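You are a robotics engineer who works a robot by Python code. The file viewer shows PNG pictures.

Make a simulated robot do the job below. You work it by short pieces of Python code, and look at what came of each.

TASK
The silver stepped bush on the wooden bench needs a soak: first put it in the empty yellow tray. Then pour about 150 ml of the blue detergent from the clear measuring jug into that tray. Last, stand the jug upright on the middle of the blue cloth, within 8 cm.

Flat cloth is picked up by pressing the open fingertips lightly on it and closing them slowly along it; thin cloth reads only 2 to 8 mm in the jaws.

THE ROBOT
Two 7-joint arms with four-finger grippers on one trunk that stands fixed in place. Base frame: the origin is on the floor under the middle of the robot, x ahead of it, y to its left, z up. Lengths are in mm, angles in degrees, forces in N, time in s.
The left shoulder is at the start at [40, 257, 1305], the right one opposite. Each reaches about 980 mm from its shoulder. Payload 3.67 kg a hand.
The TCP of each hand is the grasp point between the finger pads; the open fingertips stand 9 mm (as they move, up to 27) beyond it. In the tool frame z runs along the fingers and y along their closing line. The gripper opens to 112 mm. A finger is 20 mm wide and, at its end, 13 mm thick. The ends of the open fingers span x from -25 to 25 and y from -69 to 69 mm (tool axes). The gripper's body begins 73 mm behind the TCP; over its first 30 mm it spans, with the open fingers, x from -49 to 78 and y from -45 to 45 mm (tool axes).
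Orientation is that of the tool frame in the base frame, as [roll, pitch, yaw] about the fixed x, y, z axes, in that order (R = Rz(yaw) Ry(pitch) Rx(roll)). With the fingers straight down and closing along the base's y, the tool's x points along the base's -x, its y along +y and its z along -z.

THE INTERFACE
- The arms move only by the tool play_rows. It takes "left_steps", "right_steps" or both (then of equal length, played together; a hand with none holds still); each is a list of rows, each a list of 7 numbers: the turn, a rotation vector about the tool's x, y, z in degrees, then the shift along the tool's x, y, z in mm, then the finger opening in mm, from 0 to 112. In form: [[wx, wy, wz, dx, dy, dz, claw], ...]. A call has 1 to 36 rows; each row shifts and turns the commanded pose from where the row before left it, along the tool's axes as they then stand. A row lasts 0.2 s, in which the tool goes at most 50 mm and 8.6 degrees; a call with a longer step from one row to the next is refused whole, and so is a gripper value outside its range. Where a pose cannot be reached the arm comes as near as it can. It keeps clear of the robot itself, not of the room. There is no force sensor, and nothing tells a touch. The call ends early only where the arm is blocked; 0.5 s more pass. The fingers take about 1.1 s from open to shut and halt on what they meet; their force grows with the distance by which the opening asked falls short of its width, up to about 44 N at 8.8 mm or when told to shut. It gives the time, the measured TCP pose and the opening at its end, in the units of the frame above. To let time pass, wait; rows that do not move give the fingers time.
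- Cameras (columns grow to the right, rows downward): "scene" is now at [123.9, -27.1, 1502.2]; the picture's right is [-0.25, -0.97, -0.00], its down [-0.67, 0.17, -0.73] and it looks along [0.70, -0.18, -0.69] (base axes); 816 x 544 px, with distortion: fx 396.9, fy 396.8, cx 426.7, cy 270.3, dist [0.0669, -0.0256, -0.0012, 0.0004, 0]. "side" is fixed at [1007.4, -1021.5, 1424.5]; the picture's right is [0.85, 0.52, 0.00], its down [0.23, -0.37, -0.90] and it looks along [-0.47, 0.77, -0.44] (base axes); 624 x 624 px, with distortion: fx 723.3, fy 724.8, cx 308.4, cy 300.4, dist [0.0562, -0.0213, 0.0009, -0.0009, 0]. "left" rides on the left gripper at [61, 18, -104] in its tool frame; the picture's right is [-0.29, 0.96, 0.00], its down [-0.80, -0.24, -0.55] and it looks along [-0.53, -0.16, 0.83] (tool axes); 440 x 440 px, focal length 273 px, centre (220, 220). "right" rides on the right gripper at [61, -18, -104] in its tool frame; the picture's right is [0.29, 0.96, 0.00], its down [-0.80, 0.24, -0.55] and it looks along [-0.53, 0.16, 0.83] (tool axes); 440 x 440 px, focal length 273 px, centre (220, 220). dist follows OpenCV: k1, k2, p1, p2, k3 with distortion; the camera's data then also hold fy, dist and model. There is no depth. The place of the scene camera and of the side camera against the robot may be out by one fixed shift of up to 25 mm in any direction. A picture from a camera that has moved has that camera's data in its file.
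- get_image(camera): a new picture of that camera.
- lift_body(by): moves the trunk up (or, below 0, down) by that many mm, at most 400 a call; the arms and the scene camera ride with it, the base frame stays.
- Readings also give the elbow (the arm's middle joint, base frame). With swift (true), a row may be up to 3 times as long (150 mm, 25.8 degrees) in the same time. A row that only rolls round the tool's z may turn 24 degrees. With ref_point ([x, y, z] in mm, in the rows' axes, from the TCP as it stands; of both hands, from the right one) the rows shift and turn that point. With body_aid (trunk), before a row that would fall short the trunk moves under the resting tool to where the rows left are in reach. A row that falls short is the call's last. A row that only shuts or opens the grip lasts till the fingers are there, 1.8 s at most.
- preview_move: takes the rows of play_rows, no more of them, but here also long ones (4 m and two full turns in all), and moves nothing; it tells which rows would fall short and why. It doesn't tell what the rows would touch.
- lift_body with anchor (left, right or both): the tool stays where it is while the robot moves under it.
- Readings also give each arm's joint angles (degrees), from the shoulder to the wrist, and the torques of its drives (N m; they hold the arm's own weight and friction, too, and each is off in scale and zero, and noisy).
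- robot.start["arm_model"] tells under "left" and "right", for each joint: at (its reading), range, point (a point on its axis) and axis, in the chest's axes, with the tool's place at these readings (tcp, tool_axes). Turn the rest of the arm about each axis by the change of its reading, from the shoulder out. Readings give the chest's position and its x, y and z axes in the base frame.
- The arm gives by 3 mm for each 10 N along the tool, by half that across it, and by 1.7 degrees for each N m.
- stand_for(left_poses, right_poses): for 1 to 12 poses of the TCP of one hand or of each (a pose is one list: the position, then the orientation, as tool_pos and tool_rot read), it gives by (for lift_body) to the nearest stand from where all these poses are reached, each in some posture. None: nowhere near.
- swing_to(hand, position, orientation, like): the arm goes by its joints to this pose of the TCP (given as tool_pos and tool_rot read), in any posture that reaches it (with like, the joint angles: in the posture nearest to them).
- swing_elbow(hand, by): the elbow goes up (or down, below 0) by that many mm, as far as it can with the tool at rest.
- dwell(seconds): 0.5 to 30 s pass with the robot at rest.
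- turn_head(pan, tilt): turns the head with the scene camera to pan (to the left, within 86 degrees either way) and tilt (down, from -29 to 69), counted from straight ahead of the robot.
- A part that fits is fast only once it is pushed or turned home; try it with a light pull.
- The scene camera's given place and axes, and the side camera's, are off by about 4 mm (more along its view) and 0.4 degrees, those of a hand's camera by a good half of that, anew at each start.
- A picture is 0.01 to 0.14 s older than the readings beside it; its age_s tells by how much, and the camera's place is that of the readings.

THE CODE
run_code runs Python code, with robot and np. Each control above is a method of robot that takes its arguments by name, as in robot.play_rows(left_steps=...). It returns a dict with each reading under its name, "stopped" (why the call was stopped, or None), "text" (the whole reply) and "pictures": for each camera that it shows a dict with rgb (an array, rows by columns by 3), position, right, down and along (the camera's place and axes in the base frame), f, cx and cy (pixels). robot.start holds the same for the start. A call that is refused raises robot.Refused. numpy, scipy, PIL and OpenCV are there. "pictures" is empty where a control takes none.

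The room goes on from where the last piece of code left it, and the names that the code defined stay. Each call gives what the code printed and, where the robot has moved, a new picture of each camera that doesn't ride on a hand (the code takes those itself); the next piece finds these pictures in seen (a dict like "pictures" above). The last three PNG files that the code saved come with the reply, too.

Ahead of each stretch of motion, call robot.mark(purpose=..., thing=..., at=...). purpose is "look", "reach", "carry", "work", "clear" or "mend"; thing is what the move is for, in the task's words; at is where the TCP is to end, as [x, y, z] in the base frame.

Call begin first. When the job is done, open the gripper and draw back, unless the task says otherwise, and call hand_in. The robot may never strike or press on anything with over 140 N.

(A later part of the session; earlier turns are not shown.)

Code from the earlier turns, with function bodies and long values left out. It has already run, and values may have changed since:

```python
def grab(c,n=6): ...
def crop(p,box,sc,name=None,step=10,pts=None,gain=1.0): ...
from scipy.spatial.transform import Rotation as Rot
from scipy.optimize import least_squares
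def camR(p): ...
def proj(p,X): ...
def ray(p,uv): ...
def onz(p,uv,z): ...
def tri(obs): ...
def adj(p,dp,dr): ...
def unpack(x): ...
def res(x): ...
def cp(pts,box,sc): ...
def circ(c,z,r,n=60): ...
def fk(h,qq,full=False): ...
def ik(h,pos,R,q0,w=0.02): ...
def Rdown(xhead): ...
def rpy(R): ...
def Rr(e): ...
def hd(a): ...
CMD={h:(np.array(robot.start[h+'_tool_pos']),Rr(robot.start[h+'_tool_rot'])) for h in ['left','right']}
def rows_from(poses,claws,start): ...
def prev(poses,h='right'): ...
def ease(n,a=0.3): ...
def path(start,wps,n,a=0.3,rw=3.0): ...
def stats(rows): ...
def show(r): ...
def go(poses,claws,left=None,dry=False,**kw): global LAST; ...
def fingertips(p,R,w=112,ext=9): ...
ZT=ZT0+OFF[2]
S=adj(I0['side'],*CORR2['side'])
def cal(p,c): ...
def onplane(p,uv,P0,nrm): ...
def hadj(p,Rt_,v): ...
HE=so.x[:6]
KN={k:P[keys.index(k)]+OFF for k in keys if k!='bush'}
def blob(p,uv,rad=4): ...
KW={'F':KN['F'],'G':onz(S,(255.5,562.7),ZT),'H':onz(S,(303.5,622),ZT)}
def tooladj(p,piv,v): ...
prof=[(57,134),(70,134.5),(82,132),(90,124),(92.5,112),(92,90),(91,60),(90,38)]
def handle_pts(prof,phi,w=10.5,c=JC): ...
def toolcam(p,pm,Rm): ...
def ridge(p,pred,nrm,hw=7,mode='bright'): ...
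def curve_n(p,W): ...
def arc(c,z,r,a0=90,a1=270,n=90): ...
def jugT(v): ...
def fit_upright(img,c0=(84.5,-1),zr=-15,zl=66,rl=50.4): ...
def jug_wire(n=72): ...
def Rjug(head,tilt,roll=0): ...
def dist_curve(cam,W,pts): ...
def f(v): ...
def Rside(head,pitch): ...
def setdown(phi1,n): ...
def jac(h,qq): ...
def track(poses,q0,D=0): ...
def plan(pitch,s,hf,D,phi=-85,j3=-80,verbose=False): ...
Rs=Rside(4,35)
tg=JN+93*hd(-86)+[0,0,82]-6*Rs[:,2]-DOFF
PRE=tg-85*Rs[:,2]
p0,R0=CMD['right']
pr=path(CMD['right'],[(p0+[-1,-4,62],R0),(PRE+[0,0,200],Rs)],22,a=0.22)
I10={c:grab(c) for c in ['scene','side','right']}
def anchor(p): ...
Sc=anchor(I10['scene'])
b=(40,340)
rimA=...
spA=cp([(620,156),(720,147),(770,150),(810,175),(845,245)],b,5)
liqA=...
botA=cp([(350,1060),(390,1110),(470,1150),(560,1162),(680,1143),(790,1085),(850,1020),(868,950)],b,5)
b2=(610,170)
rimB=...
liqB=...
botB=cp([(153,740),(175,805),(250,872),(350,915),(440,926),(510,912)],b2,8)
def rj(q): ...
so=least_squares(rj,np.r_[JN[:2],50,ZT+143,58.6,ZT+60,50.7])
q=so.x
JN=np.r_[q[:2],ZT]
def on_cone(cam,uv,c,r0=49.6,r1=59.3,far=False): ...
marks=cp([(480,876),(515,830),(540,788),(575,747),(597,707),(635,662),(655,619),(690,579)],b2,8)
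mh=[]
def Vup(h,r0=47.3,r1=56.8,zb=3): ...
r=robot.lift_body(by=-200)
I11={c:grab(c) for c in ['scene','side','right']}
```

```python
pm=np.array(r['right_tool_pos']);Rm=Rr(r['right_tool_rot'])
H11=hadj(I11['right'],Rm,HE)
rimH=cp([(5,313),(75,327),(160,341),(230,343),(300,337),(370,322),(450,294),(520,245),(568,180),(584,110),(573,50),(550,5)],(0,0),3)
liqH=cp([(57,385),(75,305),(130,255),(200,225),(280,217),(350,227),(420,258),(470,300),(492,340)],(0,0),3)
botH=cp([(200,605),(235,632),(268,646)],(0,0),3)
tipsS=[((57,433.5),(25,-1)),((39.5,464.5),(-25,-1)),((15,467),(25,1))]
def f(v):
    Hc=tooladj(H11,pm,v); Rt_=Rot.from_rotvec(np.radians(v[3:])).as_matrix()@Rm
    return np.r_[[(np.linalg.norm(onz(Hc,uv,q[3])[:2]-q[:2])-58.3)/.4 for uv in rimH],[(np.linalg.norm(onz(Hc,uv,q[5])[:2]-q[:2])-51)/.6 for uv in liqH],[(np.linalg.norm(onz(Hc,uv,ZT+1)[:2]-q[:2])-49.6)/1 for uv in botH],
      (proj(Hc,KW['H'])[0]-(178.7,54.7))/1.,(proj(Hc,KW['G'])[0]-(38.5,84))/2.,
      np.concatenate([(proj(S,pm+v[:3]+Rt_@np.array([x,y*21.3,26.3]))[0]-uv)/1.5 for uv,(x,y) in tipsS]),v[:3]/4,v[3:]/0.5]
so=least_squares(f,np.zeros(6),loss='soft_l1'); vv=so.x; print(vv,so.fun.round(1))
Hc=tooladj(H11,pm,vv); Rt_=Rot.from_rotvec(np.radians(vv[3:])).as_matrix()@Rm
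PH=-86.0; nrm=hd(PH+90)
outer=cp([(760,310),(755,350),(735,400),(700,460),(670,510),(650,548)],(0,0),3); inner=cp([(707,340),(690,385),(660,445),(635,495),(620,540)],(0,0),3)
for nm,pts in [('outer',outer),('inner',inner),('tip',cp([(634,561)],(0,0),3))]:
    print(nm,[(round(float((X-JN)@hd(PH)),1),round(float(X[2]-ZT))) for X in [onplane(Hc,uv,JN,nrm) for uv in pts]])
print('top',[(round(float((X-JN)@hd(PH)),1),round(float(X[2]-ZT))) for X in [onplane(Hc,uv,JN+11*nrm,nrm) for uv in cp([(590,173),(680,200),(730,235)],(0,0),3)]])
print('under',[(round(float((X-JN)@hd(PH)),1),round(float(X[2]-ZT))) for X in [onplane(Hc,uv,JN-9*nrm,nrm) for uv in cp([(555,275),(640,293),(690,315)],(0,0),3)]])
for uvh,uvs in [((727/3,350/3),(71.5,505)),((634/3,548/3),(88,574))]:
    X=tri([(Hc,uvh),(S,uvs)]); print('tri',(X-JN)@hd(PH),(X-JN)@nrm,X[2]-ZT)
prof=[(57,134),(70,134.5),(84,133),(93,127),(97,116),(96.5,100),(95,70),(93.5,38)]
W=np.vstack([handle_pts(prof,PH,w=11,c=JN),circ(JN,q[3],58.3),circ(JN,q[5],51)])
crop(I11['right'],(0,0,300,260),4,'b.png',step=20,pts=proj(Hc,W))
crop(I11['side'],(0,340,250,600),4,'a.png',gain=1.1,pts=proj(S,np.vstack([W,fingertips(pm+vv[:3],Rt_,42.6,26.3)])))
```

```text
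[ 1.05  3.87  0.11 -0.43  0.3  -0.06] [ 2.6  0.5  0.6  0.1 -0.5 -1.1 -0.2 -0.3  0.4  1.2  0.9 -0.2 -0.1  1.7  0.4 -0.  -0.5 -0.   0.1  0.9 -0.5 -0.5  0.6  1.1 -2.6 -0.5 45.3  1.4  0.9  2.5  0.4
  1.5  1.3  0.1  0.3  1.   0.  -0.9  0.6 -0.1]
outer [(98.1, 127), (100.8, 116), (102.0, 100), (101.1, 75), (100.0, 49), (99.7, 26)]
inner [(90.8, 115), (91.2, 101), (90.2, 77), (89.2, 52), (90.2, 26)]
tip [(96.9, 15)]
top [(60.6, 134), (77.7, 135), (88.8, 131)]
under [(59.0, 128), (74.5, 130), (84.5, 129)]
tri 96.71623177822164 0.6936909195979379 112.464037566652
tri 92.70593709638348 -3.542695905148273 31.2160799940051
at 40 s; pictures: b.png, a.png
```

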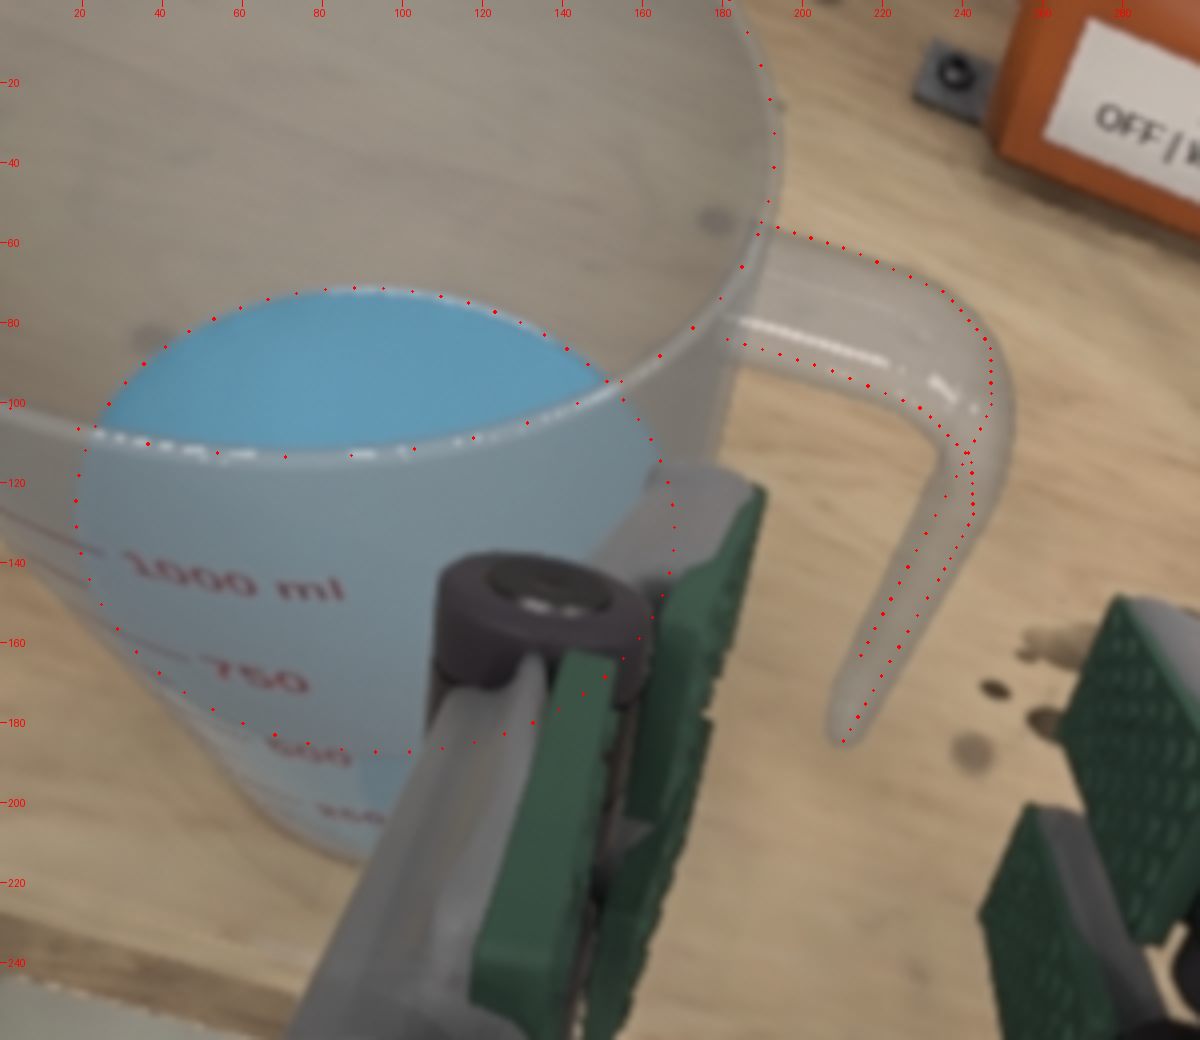

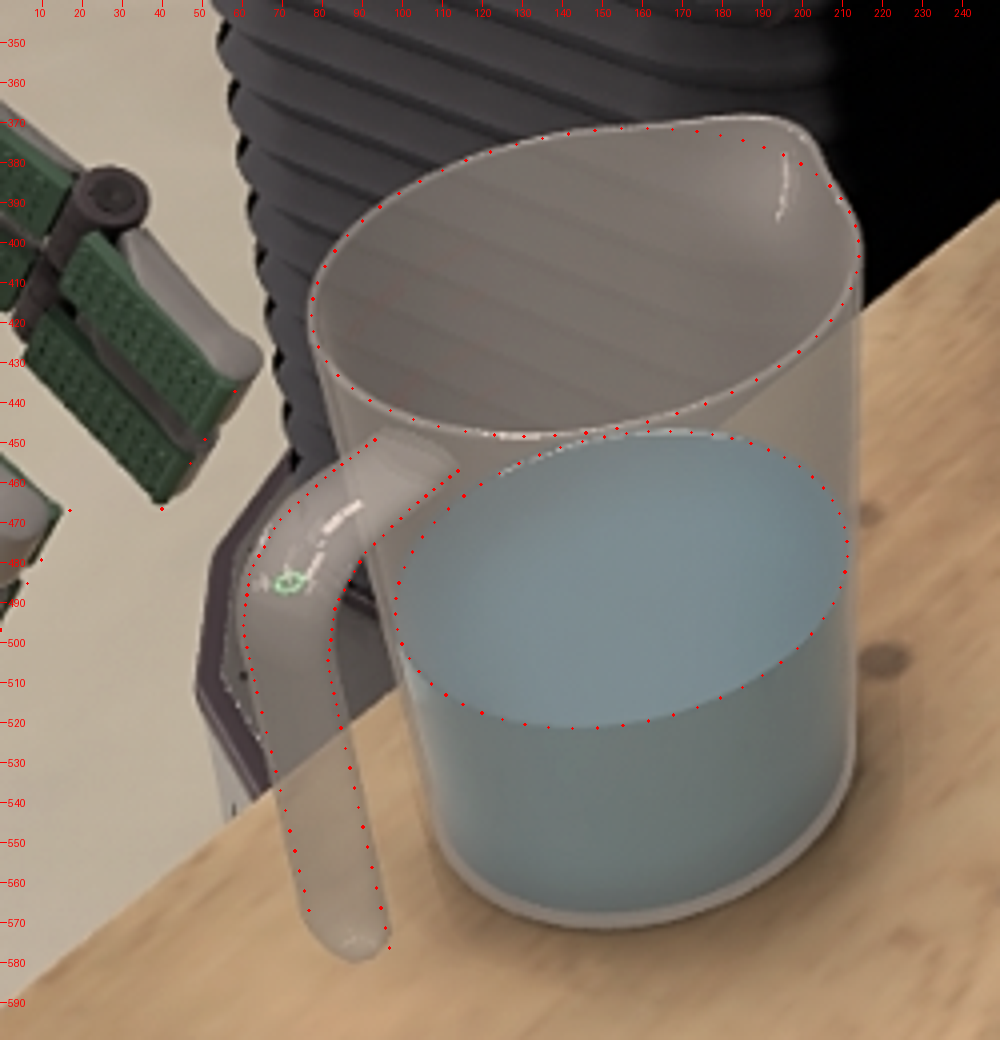

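```python
DOFF=np.array([1.0,3.3,0.3])
Rj0=Rjug(PH+180,0)
Rs=Rjug(PH+180,-2.0)@Rj0.T@Rside(PH+90,35)
tg=JN+95.6*hd(PH)+[0,0,80]-4*Rs[:,2]-DOFF
print(tg,Rs.round(2))
pr=path(CMD['right'],[(tg-64*Rs[:,2],Rs),(tg,Rs)],10,a=0.4)
print(np.array([Rs.T@(p-tg) for p,_ in pr]).round(1))
robot.mark(purpose='reach',thing='clear measuring jug',at=tg.tolist())
r=go(pr,[38,34,30,30,30,30,30,30,30,30])
if r:
    I12={c:grab(c) for c in ['scene','side','right']}
    crop(I12['side'],(0,340,250,600),4,'a.png',gain=1.1)
    crop(I12['right'],(0,0,440,440),3,'b.png',step=20)
```

```text
[ 608.74 -742.8   982.3 ] [[ 0.57  0.07  0.82]
 [ 0.01 -1.    0.08]
 [ 0.82 -0.03 -0.57]]
[[  2.5  -9.1 -89.4]
 [  1.9  -6.7 -84.5]
 [  0.8  -2.5 -75. ]
 [ -0.1   0.2 -61.6]
 [ -0.7   1.2 -47.1]
 [ -0.9   1.8 -32.3]
 [ -0.8   1.6 -18. ]
 [ -0.4   0.9  -7.2]
 [ -0.1   0.2  -1.5]
 [  0.    0.    0. ]]
{'right_steps': (10, np.float64(0.8), np.float64(14.8))} every row is in reach
stopped None
t 42.1
right_tool_pos [609.0, -744.3, 983.1]
right_tool_rot [-176.5, -54.9, 1.1]
right_gripper_width 29.2
right_joint angles [66.1, 93.3, -67.0, 75.6, -59.2, 40.4, -34.2]
right_joint torques [13.67, 12.47, 12.92, 0.49, 0.67, -1.03, 0.02]
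right_elbow [53.2, -611.3, 1115.7]
chest position [2.4, -1.8, 1107.4]
at 42 s; pictures: scene, side, a.png, b.png
```

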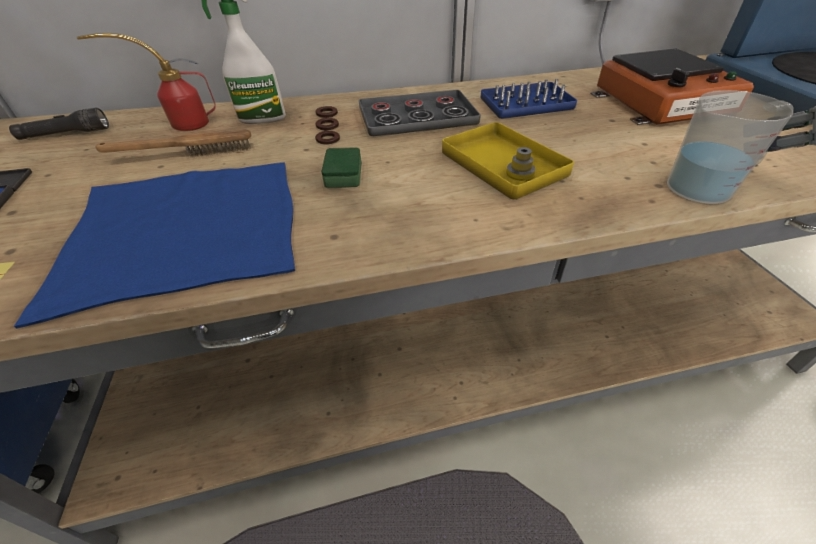

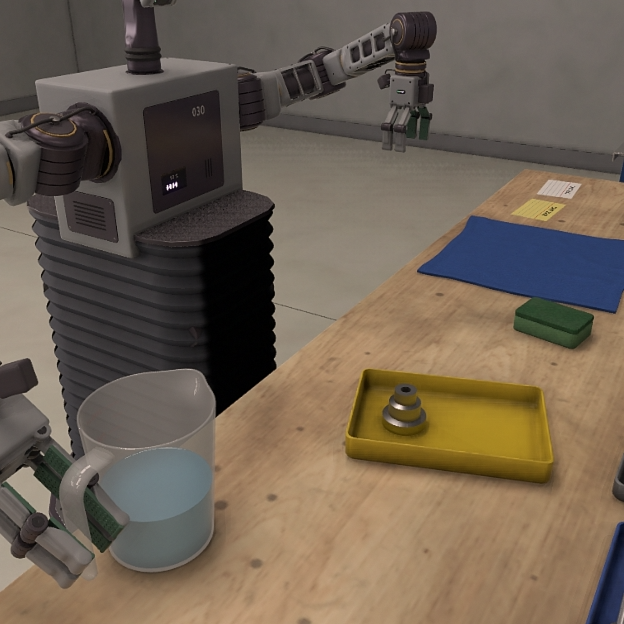

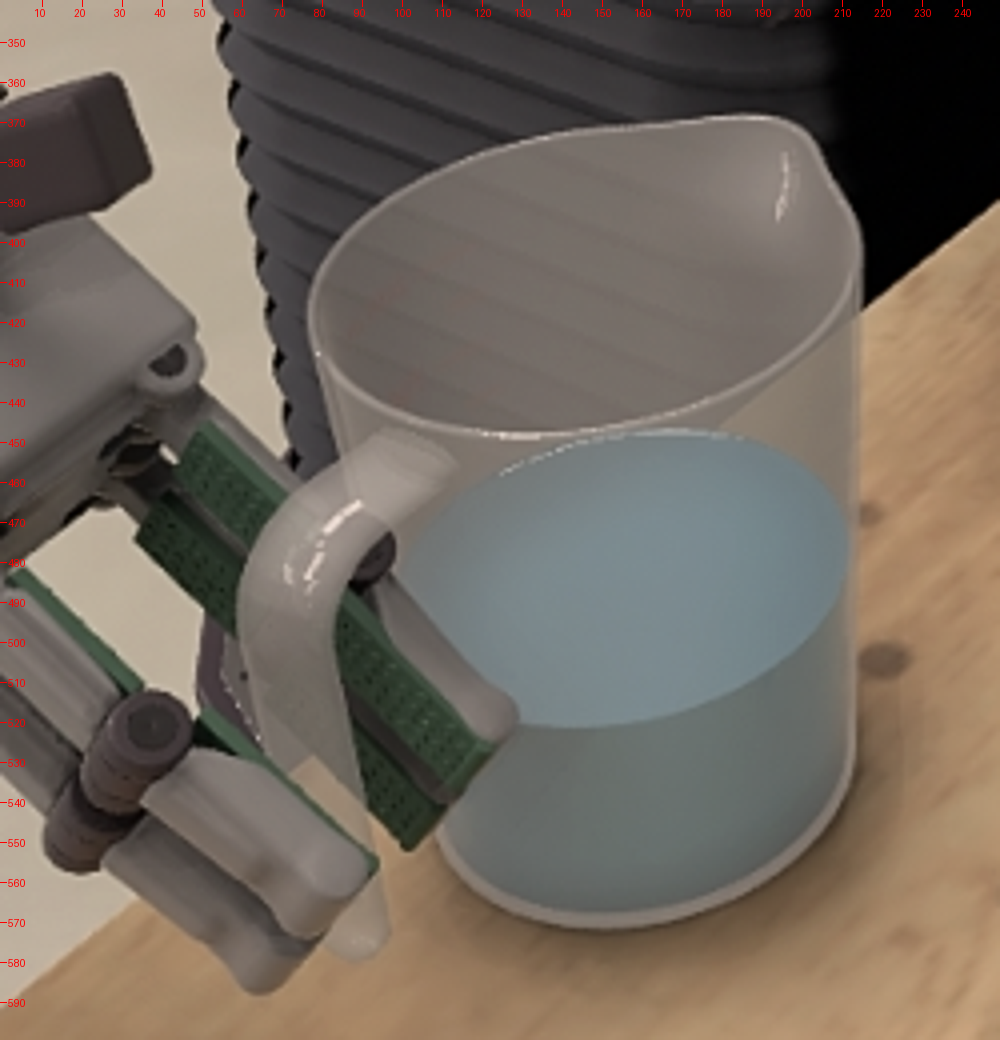

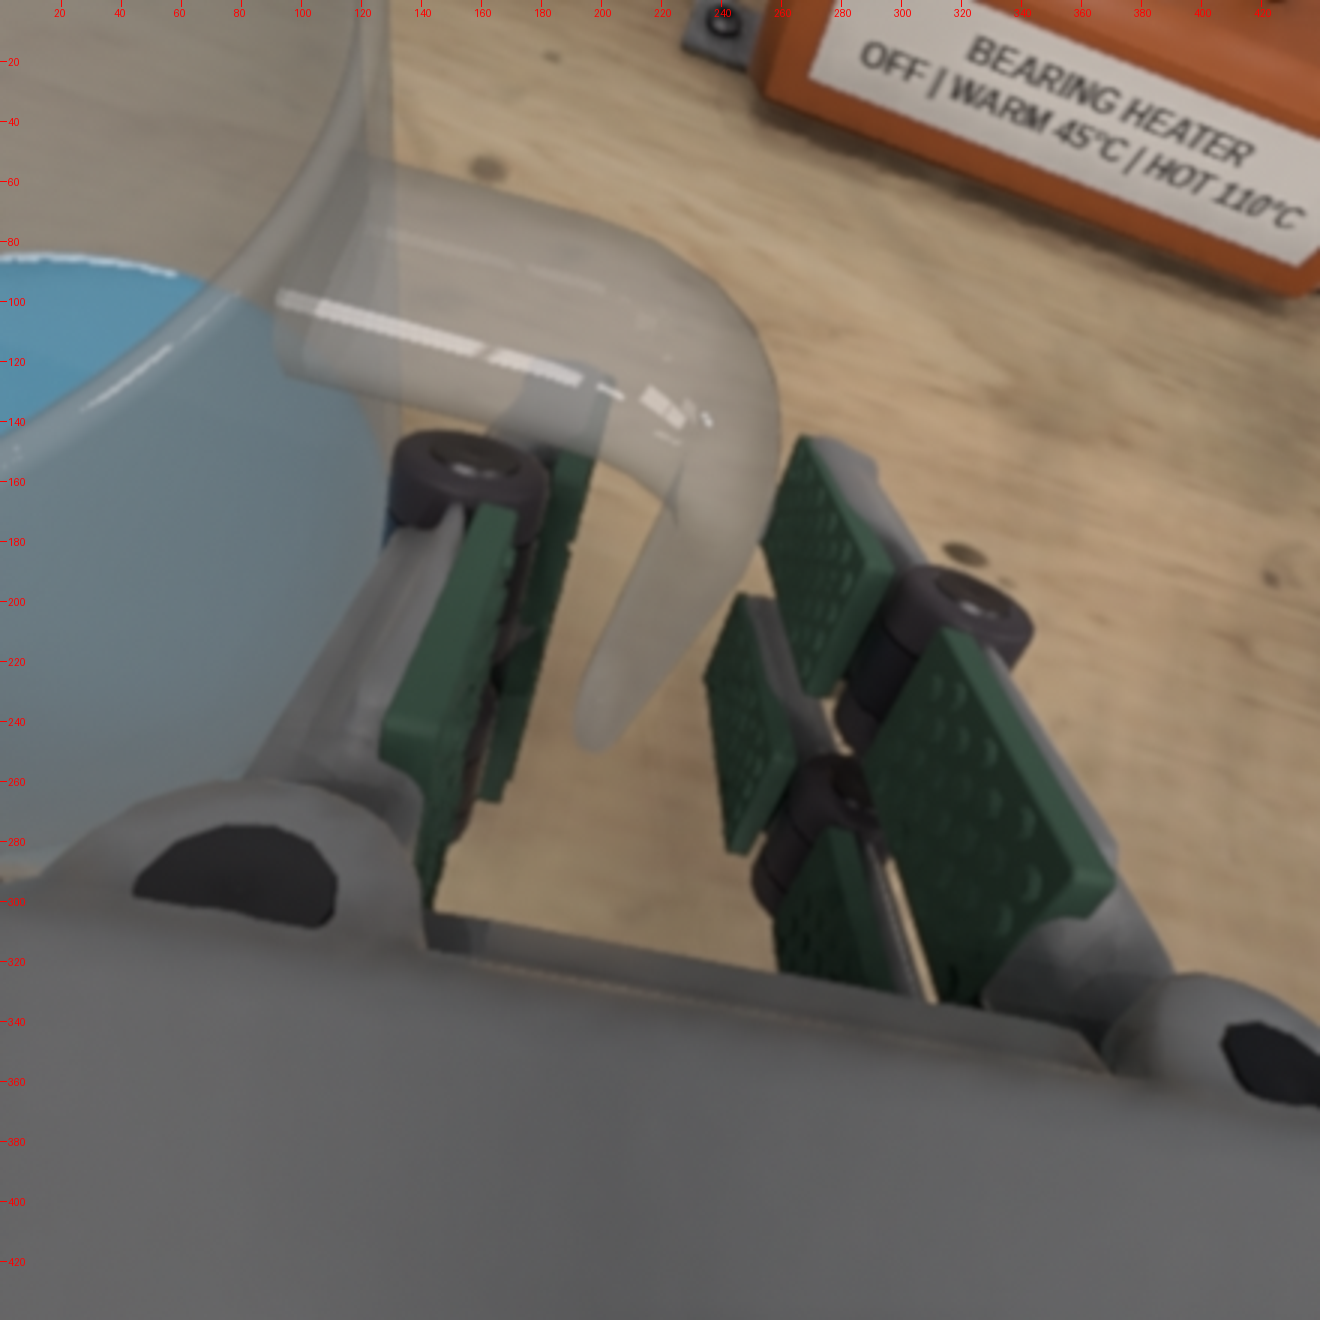

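```python
pm=np.array(r['right_tool_pos']);Rm=Rr(r['right_tool_rot'])
H12=hadj(I12['right'],Rm,HE); H12['position']=H12['position']+DOFF
for nm,pts in [('outer',[(762,540),(730,600),(690,650),(640,720)]),('inner',[(660,515),(630,580),(600,645),(578,695)])]:
    Xs=[onplane(H12,uv,JN,nrm) for uv in cp(pts,(0,0),3)]
    print(nm,[(Rm.T@(X-pm-DOFF)).round(1) for X in Xs],[(round(float((X-JN)@hd(PH)),1),round(float(X[2]-ZT))) for X in Xs])
crop(I12['right'],(0,0,300,300),4,'b.png',step=20,pts=proj(H12,W))
crop(I12['side'],(0,340,250,600),4,'a.png',gain=1.1,pts=proj(S,fingertips(pm+DOFF,Rm,30,27)))
```

```text
outer [array([ 22.5,   4.4, -12. ]), array([ 8.8,  5.9, -2.3]), array([-7.6,  5.7,  9.1]), array([-41.2,   6.3,  32.7])] [(102.5, 108), (103.4, 91), (102.5, 71), (101.7, 30)]
inner [array([ 21.9,  -8. , -11.6]), array([ 7.3, -8. , -1.3]), array([-13.4,  -7.9,  13.2]), array([-36. ,  -7.7,  29. ])] [(90.1, 108), (89.5, 90), (88.6, 65), (87.9, 37)]
at 42 s; pictures: b.png, a.png
```

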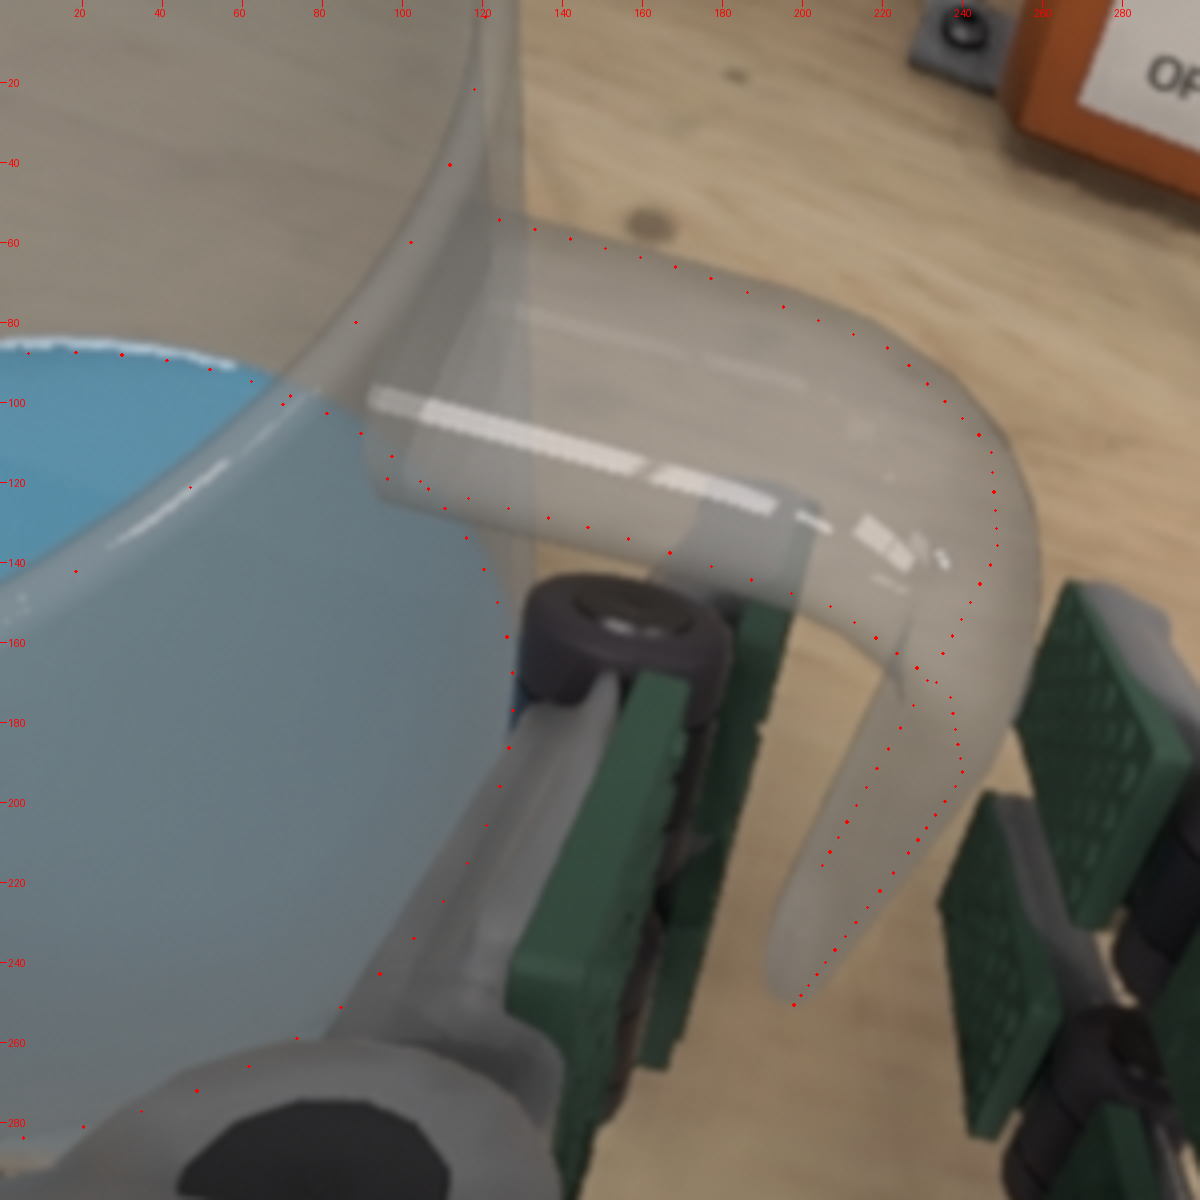

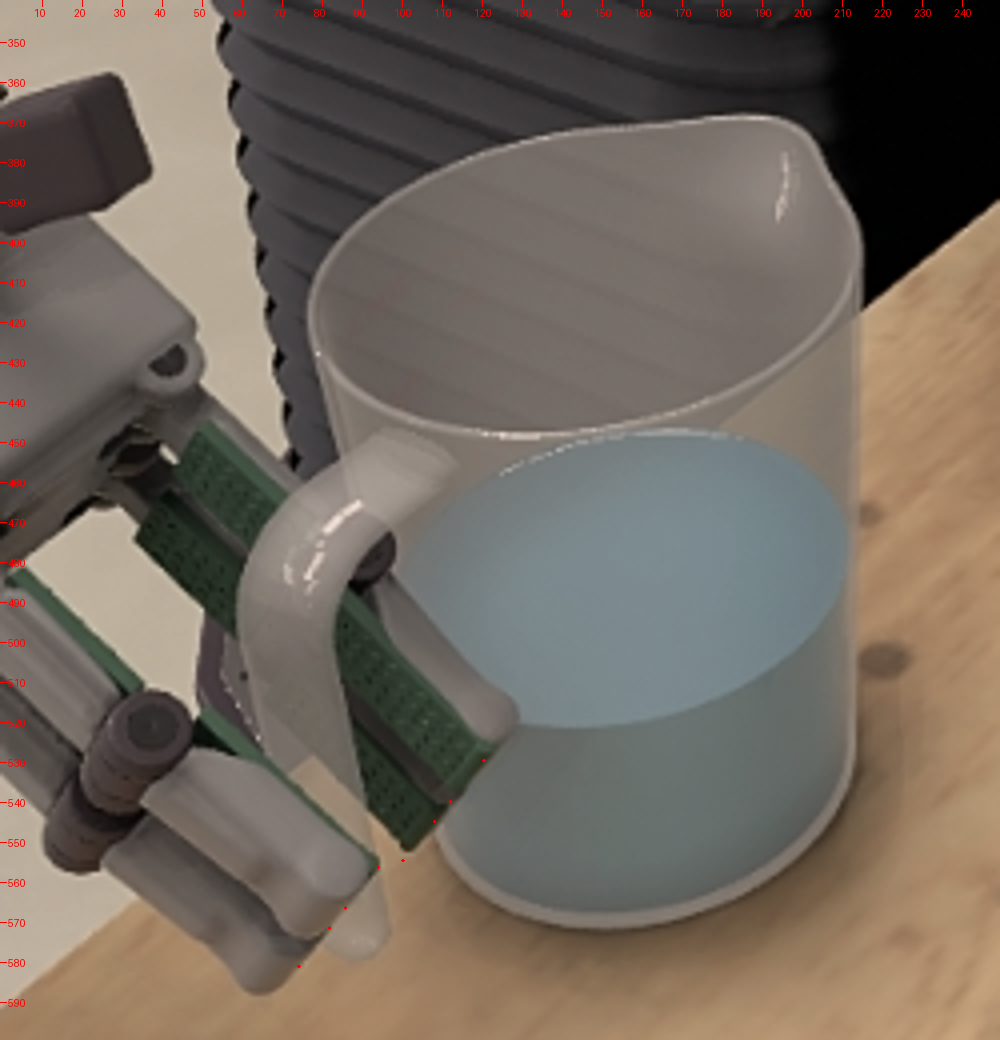

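```python
p0,R0=CMD['right']; p1=p0+R0@np.array([0,-0.8,0])
robot.mark(purpose='reach',thing='clear measuring jug',at=p1.tolist())
r=go([(p1,R0)]*3,[22,14,0])
G1=(np.array(r['right_tool_pos']),Rr(r['right_tool_rot'])); GC=CMD['right']
I13={c:grab(c,3) for c in ['side','right']}
crop(I13['right'],(0,0,440,440),2,'c.png',step=20)
if 5<r['right_gripper_width']<24:
    robot.mark(purpose='carry',thing='clear measuring jug',at=(p1+[3,6,50]).tolist())
    r=go(path(CMD['right'],[(p1+[0,0,20],R0),(p1+[3,6,50],R0)],7,a=0.45),0)
I14={c:grab(c) for c in ['scene','side','right']}
crop(I14['side'],(0,280,250,600),4,'a.png',gain=1.1)
crop(I14['right'],(0,0,440,440),2,'b.png',step=20)
```

```text
{'right_steps': (3, np.float64(0.0), np.float64(0.8))} every row is in reach
stopped None
t 44.0
right_tool_pos [610.8, -741.6, 983.0]
right_tool_rot [-176.3, -54.7, 1.1]
right_gripper_width 9.9
right_joint angles [66.1, 93.1, -66.9, 75.6, -59.3, 40.7, -34.2]
right_joint torques [15.09, 11.29, 14.2, 0.33, 1.04, -1.25, 0.07]
right_elbow [56.1, -608.9, 1114.3]
chest position [2.3, -2.1, 1107.3]
{'right_steps': (7, np.float64(0.0), np.float64(12.5))} every row is in reach
stopped None
t 46.2
right_tool_pos [613.1, -735.0, 1032.7]
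right_tool_rot [-176.9, -54.7, 1.4]
right_gripper_width 9.9
right_joint angles [68.4, 92.7, -61.9, 76.2, -66.0, 46.3, -28.2]
right_joint torques [16.98, 12.28, 16.36, 0.76, 1.74, -1.78, 0.42]
right_elbow [57.4, -610.2, 1118.4]
chest position [2.9, -2.3, 1107.3]
at 46 s; pictures: scene, side, c.png, a.png, b.png
```

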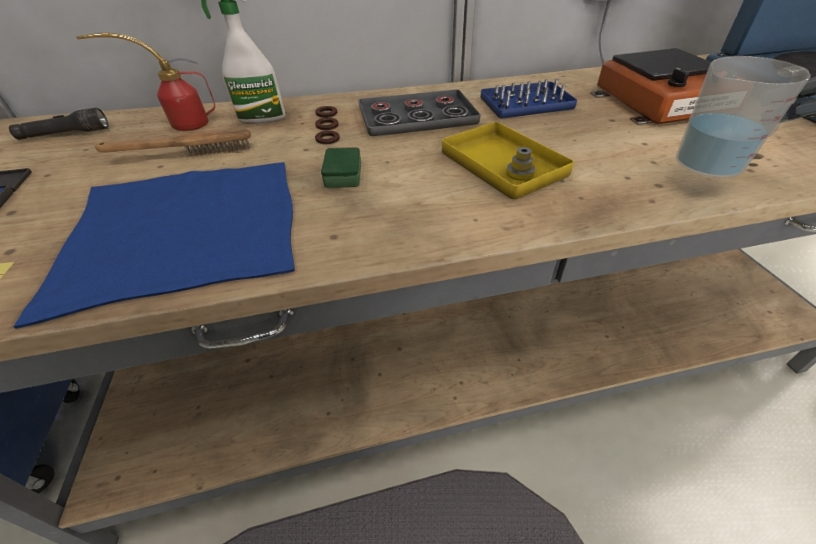

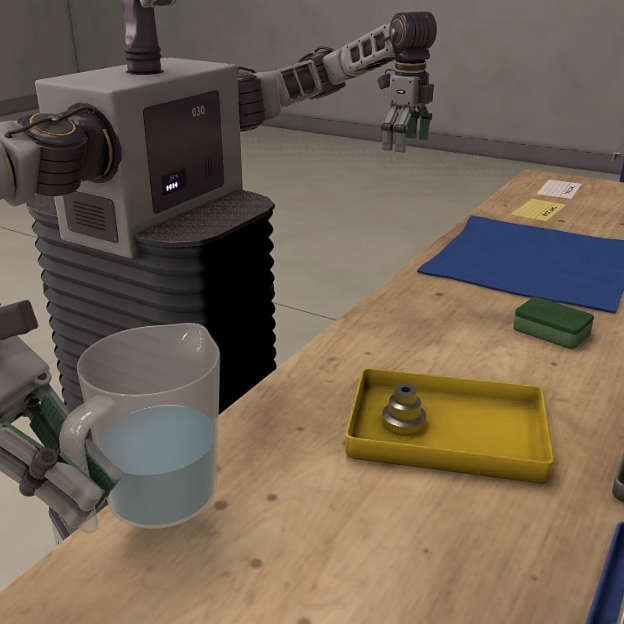

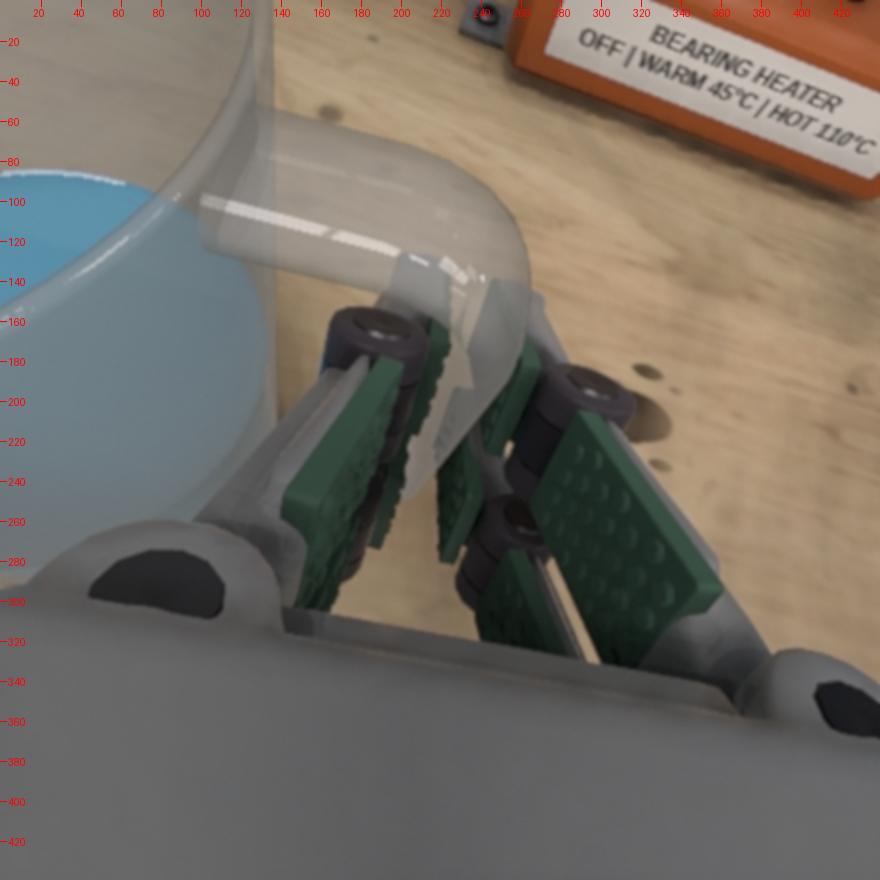

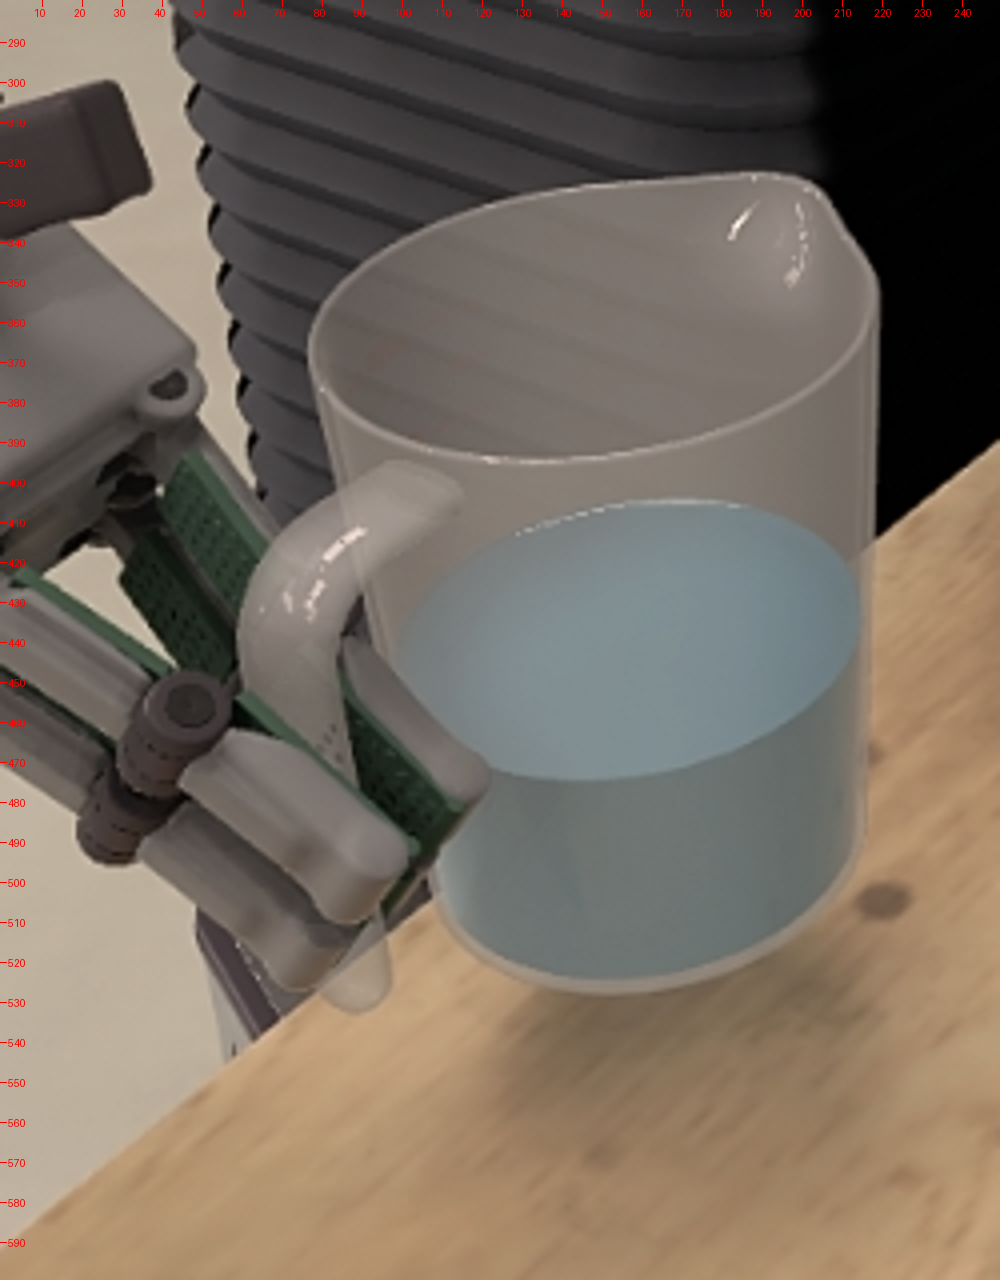

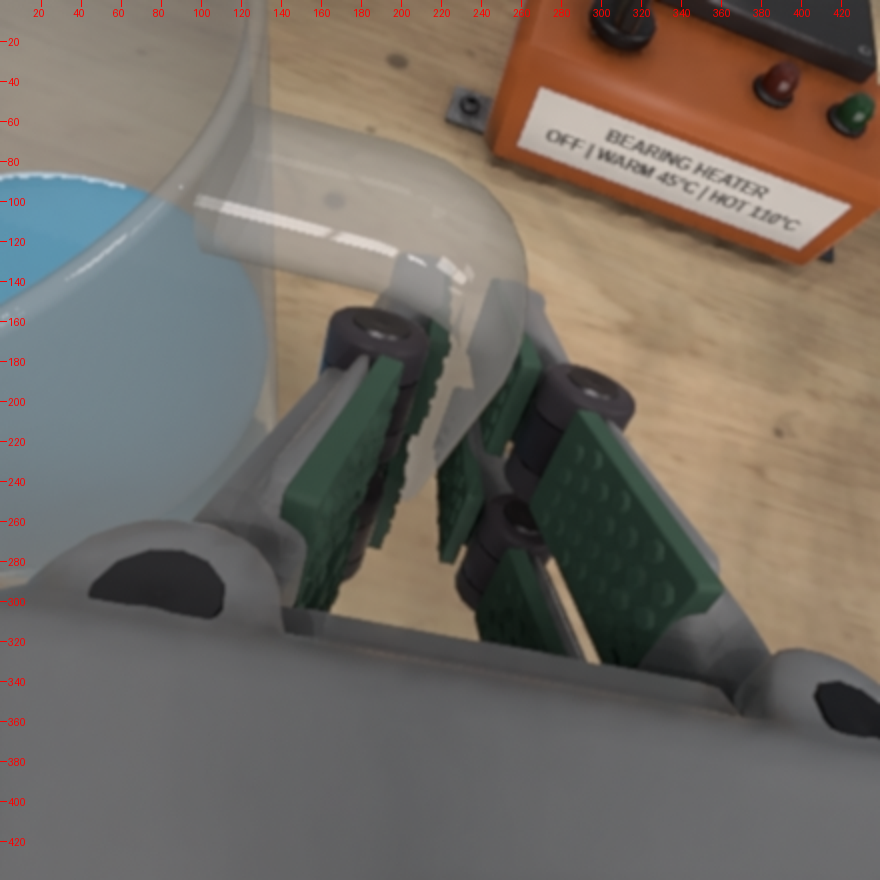

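```python
pm=np.array(r['right_tool_pos']);Rm=Rr(r['right_tool_rot'])
Sc=anchor(I14['scene'])
crop(I14['scene'],(660,40,816,190),7,'c.png')
def jug_wire(n=180):
    t=np.linspace(0,2*np.pi,n,endpoint=False); ta=np.degrees((t+np.pi)%(2*np.pi)-np.pi)
    rr=58.3+11.2*np.exp(-(ta/16.)**2)
    return np.c_[rr*np.cos(t),rr*np.sin(t),np.full(n,144.3)],np.c_[49.4*np.cos(t),49.4*np.sin(t),np.full(n,1.)],handle_pts(prof,180,w=11,c=np.zeros(3))
rimW,botW,hW=jug_wire()
b=(0,280)
srim=cp([(312,350),(325,392),(380,435),(450,455),(535,461),(630,451),(730,423),(820,375),(870,320),(875,285),(845,235),(810,183),(760,175),(680,179),(585,186),(480,207),(390,247),(335,295)],b,4)
sbot=cp([(437,900),(470,950),(540,985),(610,994),(700,981),(790,940),(850,880),(866,820)],b,4)
def f(v):
    R=Rjug(*v[3:6]); T=lambda W:W@R.T+v[:3]
    return np.r_[dist_curve(S,T(rimW),srim),dist_curve(S,T(botW),sbot),(R@np.array([-95.6,0,80])+v[:3]-(pm+DOFF+4*Rm[:,2]))/1.5,(v[3]-94.2)/.7]
so=least_squares(f,np.r_[JN+[3,6,48],94,1,0],loss='soft_l1'); v=so.x; print(v,so.fun.round(1))
R=Rjug(*v[3:6]); Wj=np.vstack([rimW[::3],botW[::3],hW])@R.T+v[:3]
crop(I14['side'],(0,280,250,600),4,'a.png',gain=1.1,pts=proj(S,Wj))
crop(I14['scene'],(660,40,816,190),7,'c.png',pts=proj(Sc,Wj))
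# jug in tool (measured readings)
JT=(Rm.T@(v[:3]-pm-DOFF),Rm.T@R); print(JT)
print('cmd-vs-meas rot',np.degrees(Rot.from_matrix(R.T@Rm@CMD['right'][1].T@R).as_rotvec()))
# volume model
R0i,R1i,ZB,HH=48.1,57.6,3.0,144.3
zs=np.linspace(ZB,HH,600); zs=(zs[1:]+zs[:-1])/2; dz=zs[1]-zs[0]; rs=R0i+(R1i-R0i)*(zs-ZB)/(HH-ZB)
def Vplane(th,c):  # volume with z cos - s sin <= c
    t=np.radians(max(th,1e-3)); s0=np.clip((zs*np.cos(t)-c)/np.sin(t)/rs,-1,1); return (rs**2*(np.arccos(s0)-s0*np.sqrt(1-s0**2))).sum()*dz/1000
def Vlip(th,rl): t=np.radians(th); return Vplane(th,HH*np.cos(t)-rl*np.sin(t))
print('V0',Vplane(0,61.6),Vplane(0,65.8),Vplane(0,120))
for th in range(52,78,2): print(th,[round(Vlip(th,rl)) for rl in (57.6,63,68.5)])
```

```text
anchor [ 0.26 -0.6   0.57  0.02 -0.03 -0.  ] [ 0.6 -0.  -0.4  0.1  0.3 -0.4  0.   0.1 -0.4  0.1]
[ 609.12 -638.44  948.77   94.42    0.42   -0.17] [-0.2  0.3  0.8  0.6  0.2 -0.3 -0.7 -0.7  0.4  0.5 -0.2  0.5 -0.8 -0.1 -0.1  0.1 -0.  -0.5  0.3 -0.1 -0.1 -0.1 -0.2 -0.3 -0.2 -0.3 -0.8 -1.2 -0.8  0.3]
(array([-70.3 , -90.7 ,  51.45]), array([[-0.04, -0.58,  0.81],
       [-1.  ,  0.01, -0.04],
       [ 0.02, -0.81, -0.58]]))
cmd-vs-meas rot [ 0.26  0.21 -0.06]
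V0 460.9317045325181 497.2461731218822 997.0908124827456
52 [564, 504, 444]
54 [520, 457, 397]
56 [474, 410, 350]
58 [429, 365, 305]
60 [384, 321, 263]
62 [341, 279, 223]
64 [299, 239, 185]
66 [260, 201, 150]
68 [222, 166, 119]
70 [187, 134, 90]
72 [153, 104, 64]
74 [122, 76, 42]
76 [94, 52, 24]
at 46 s; pictures: a.png, c.png
```

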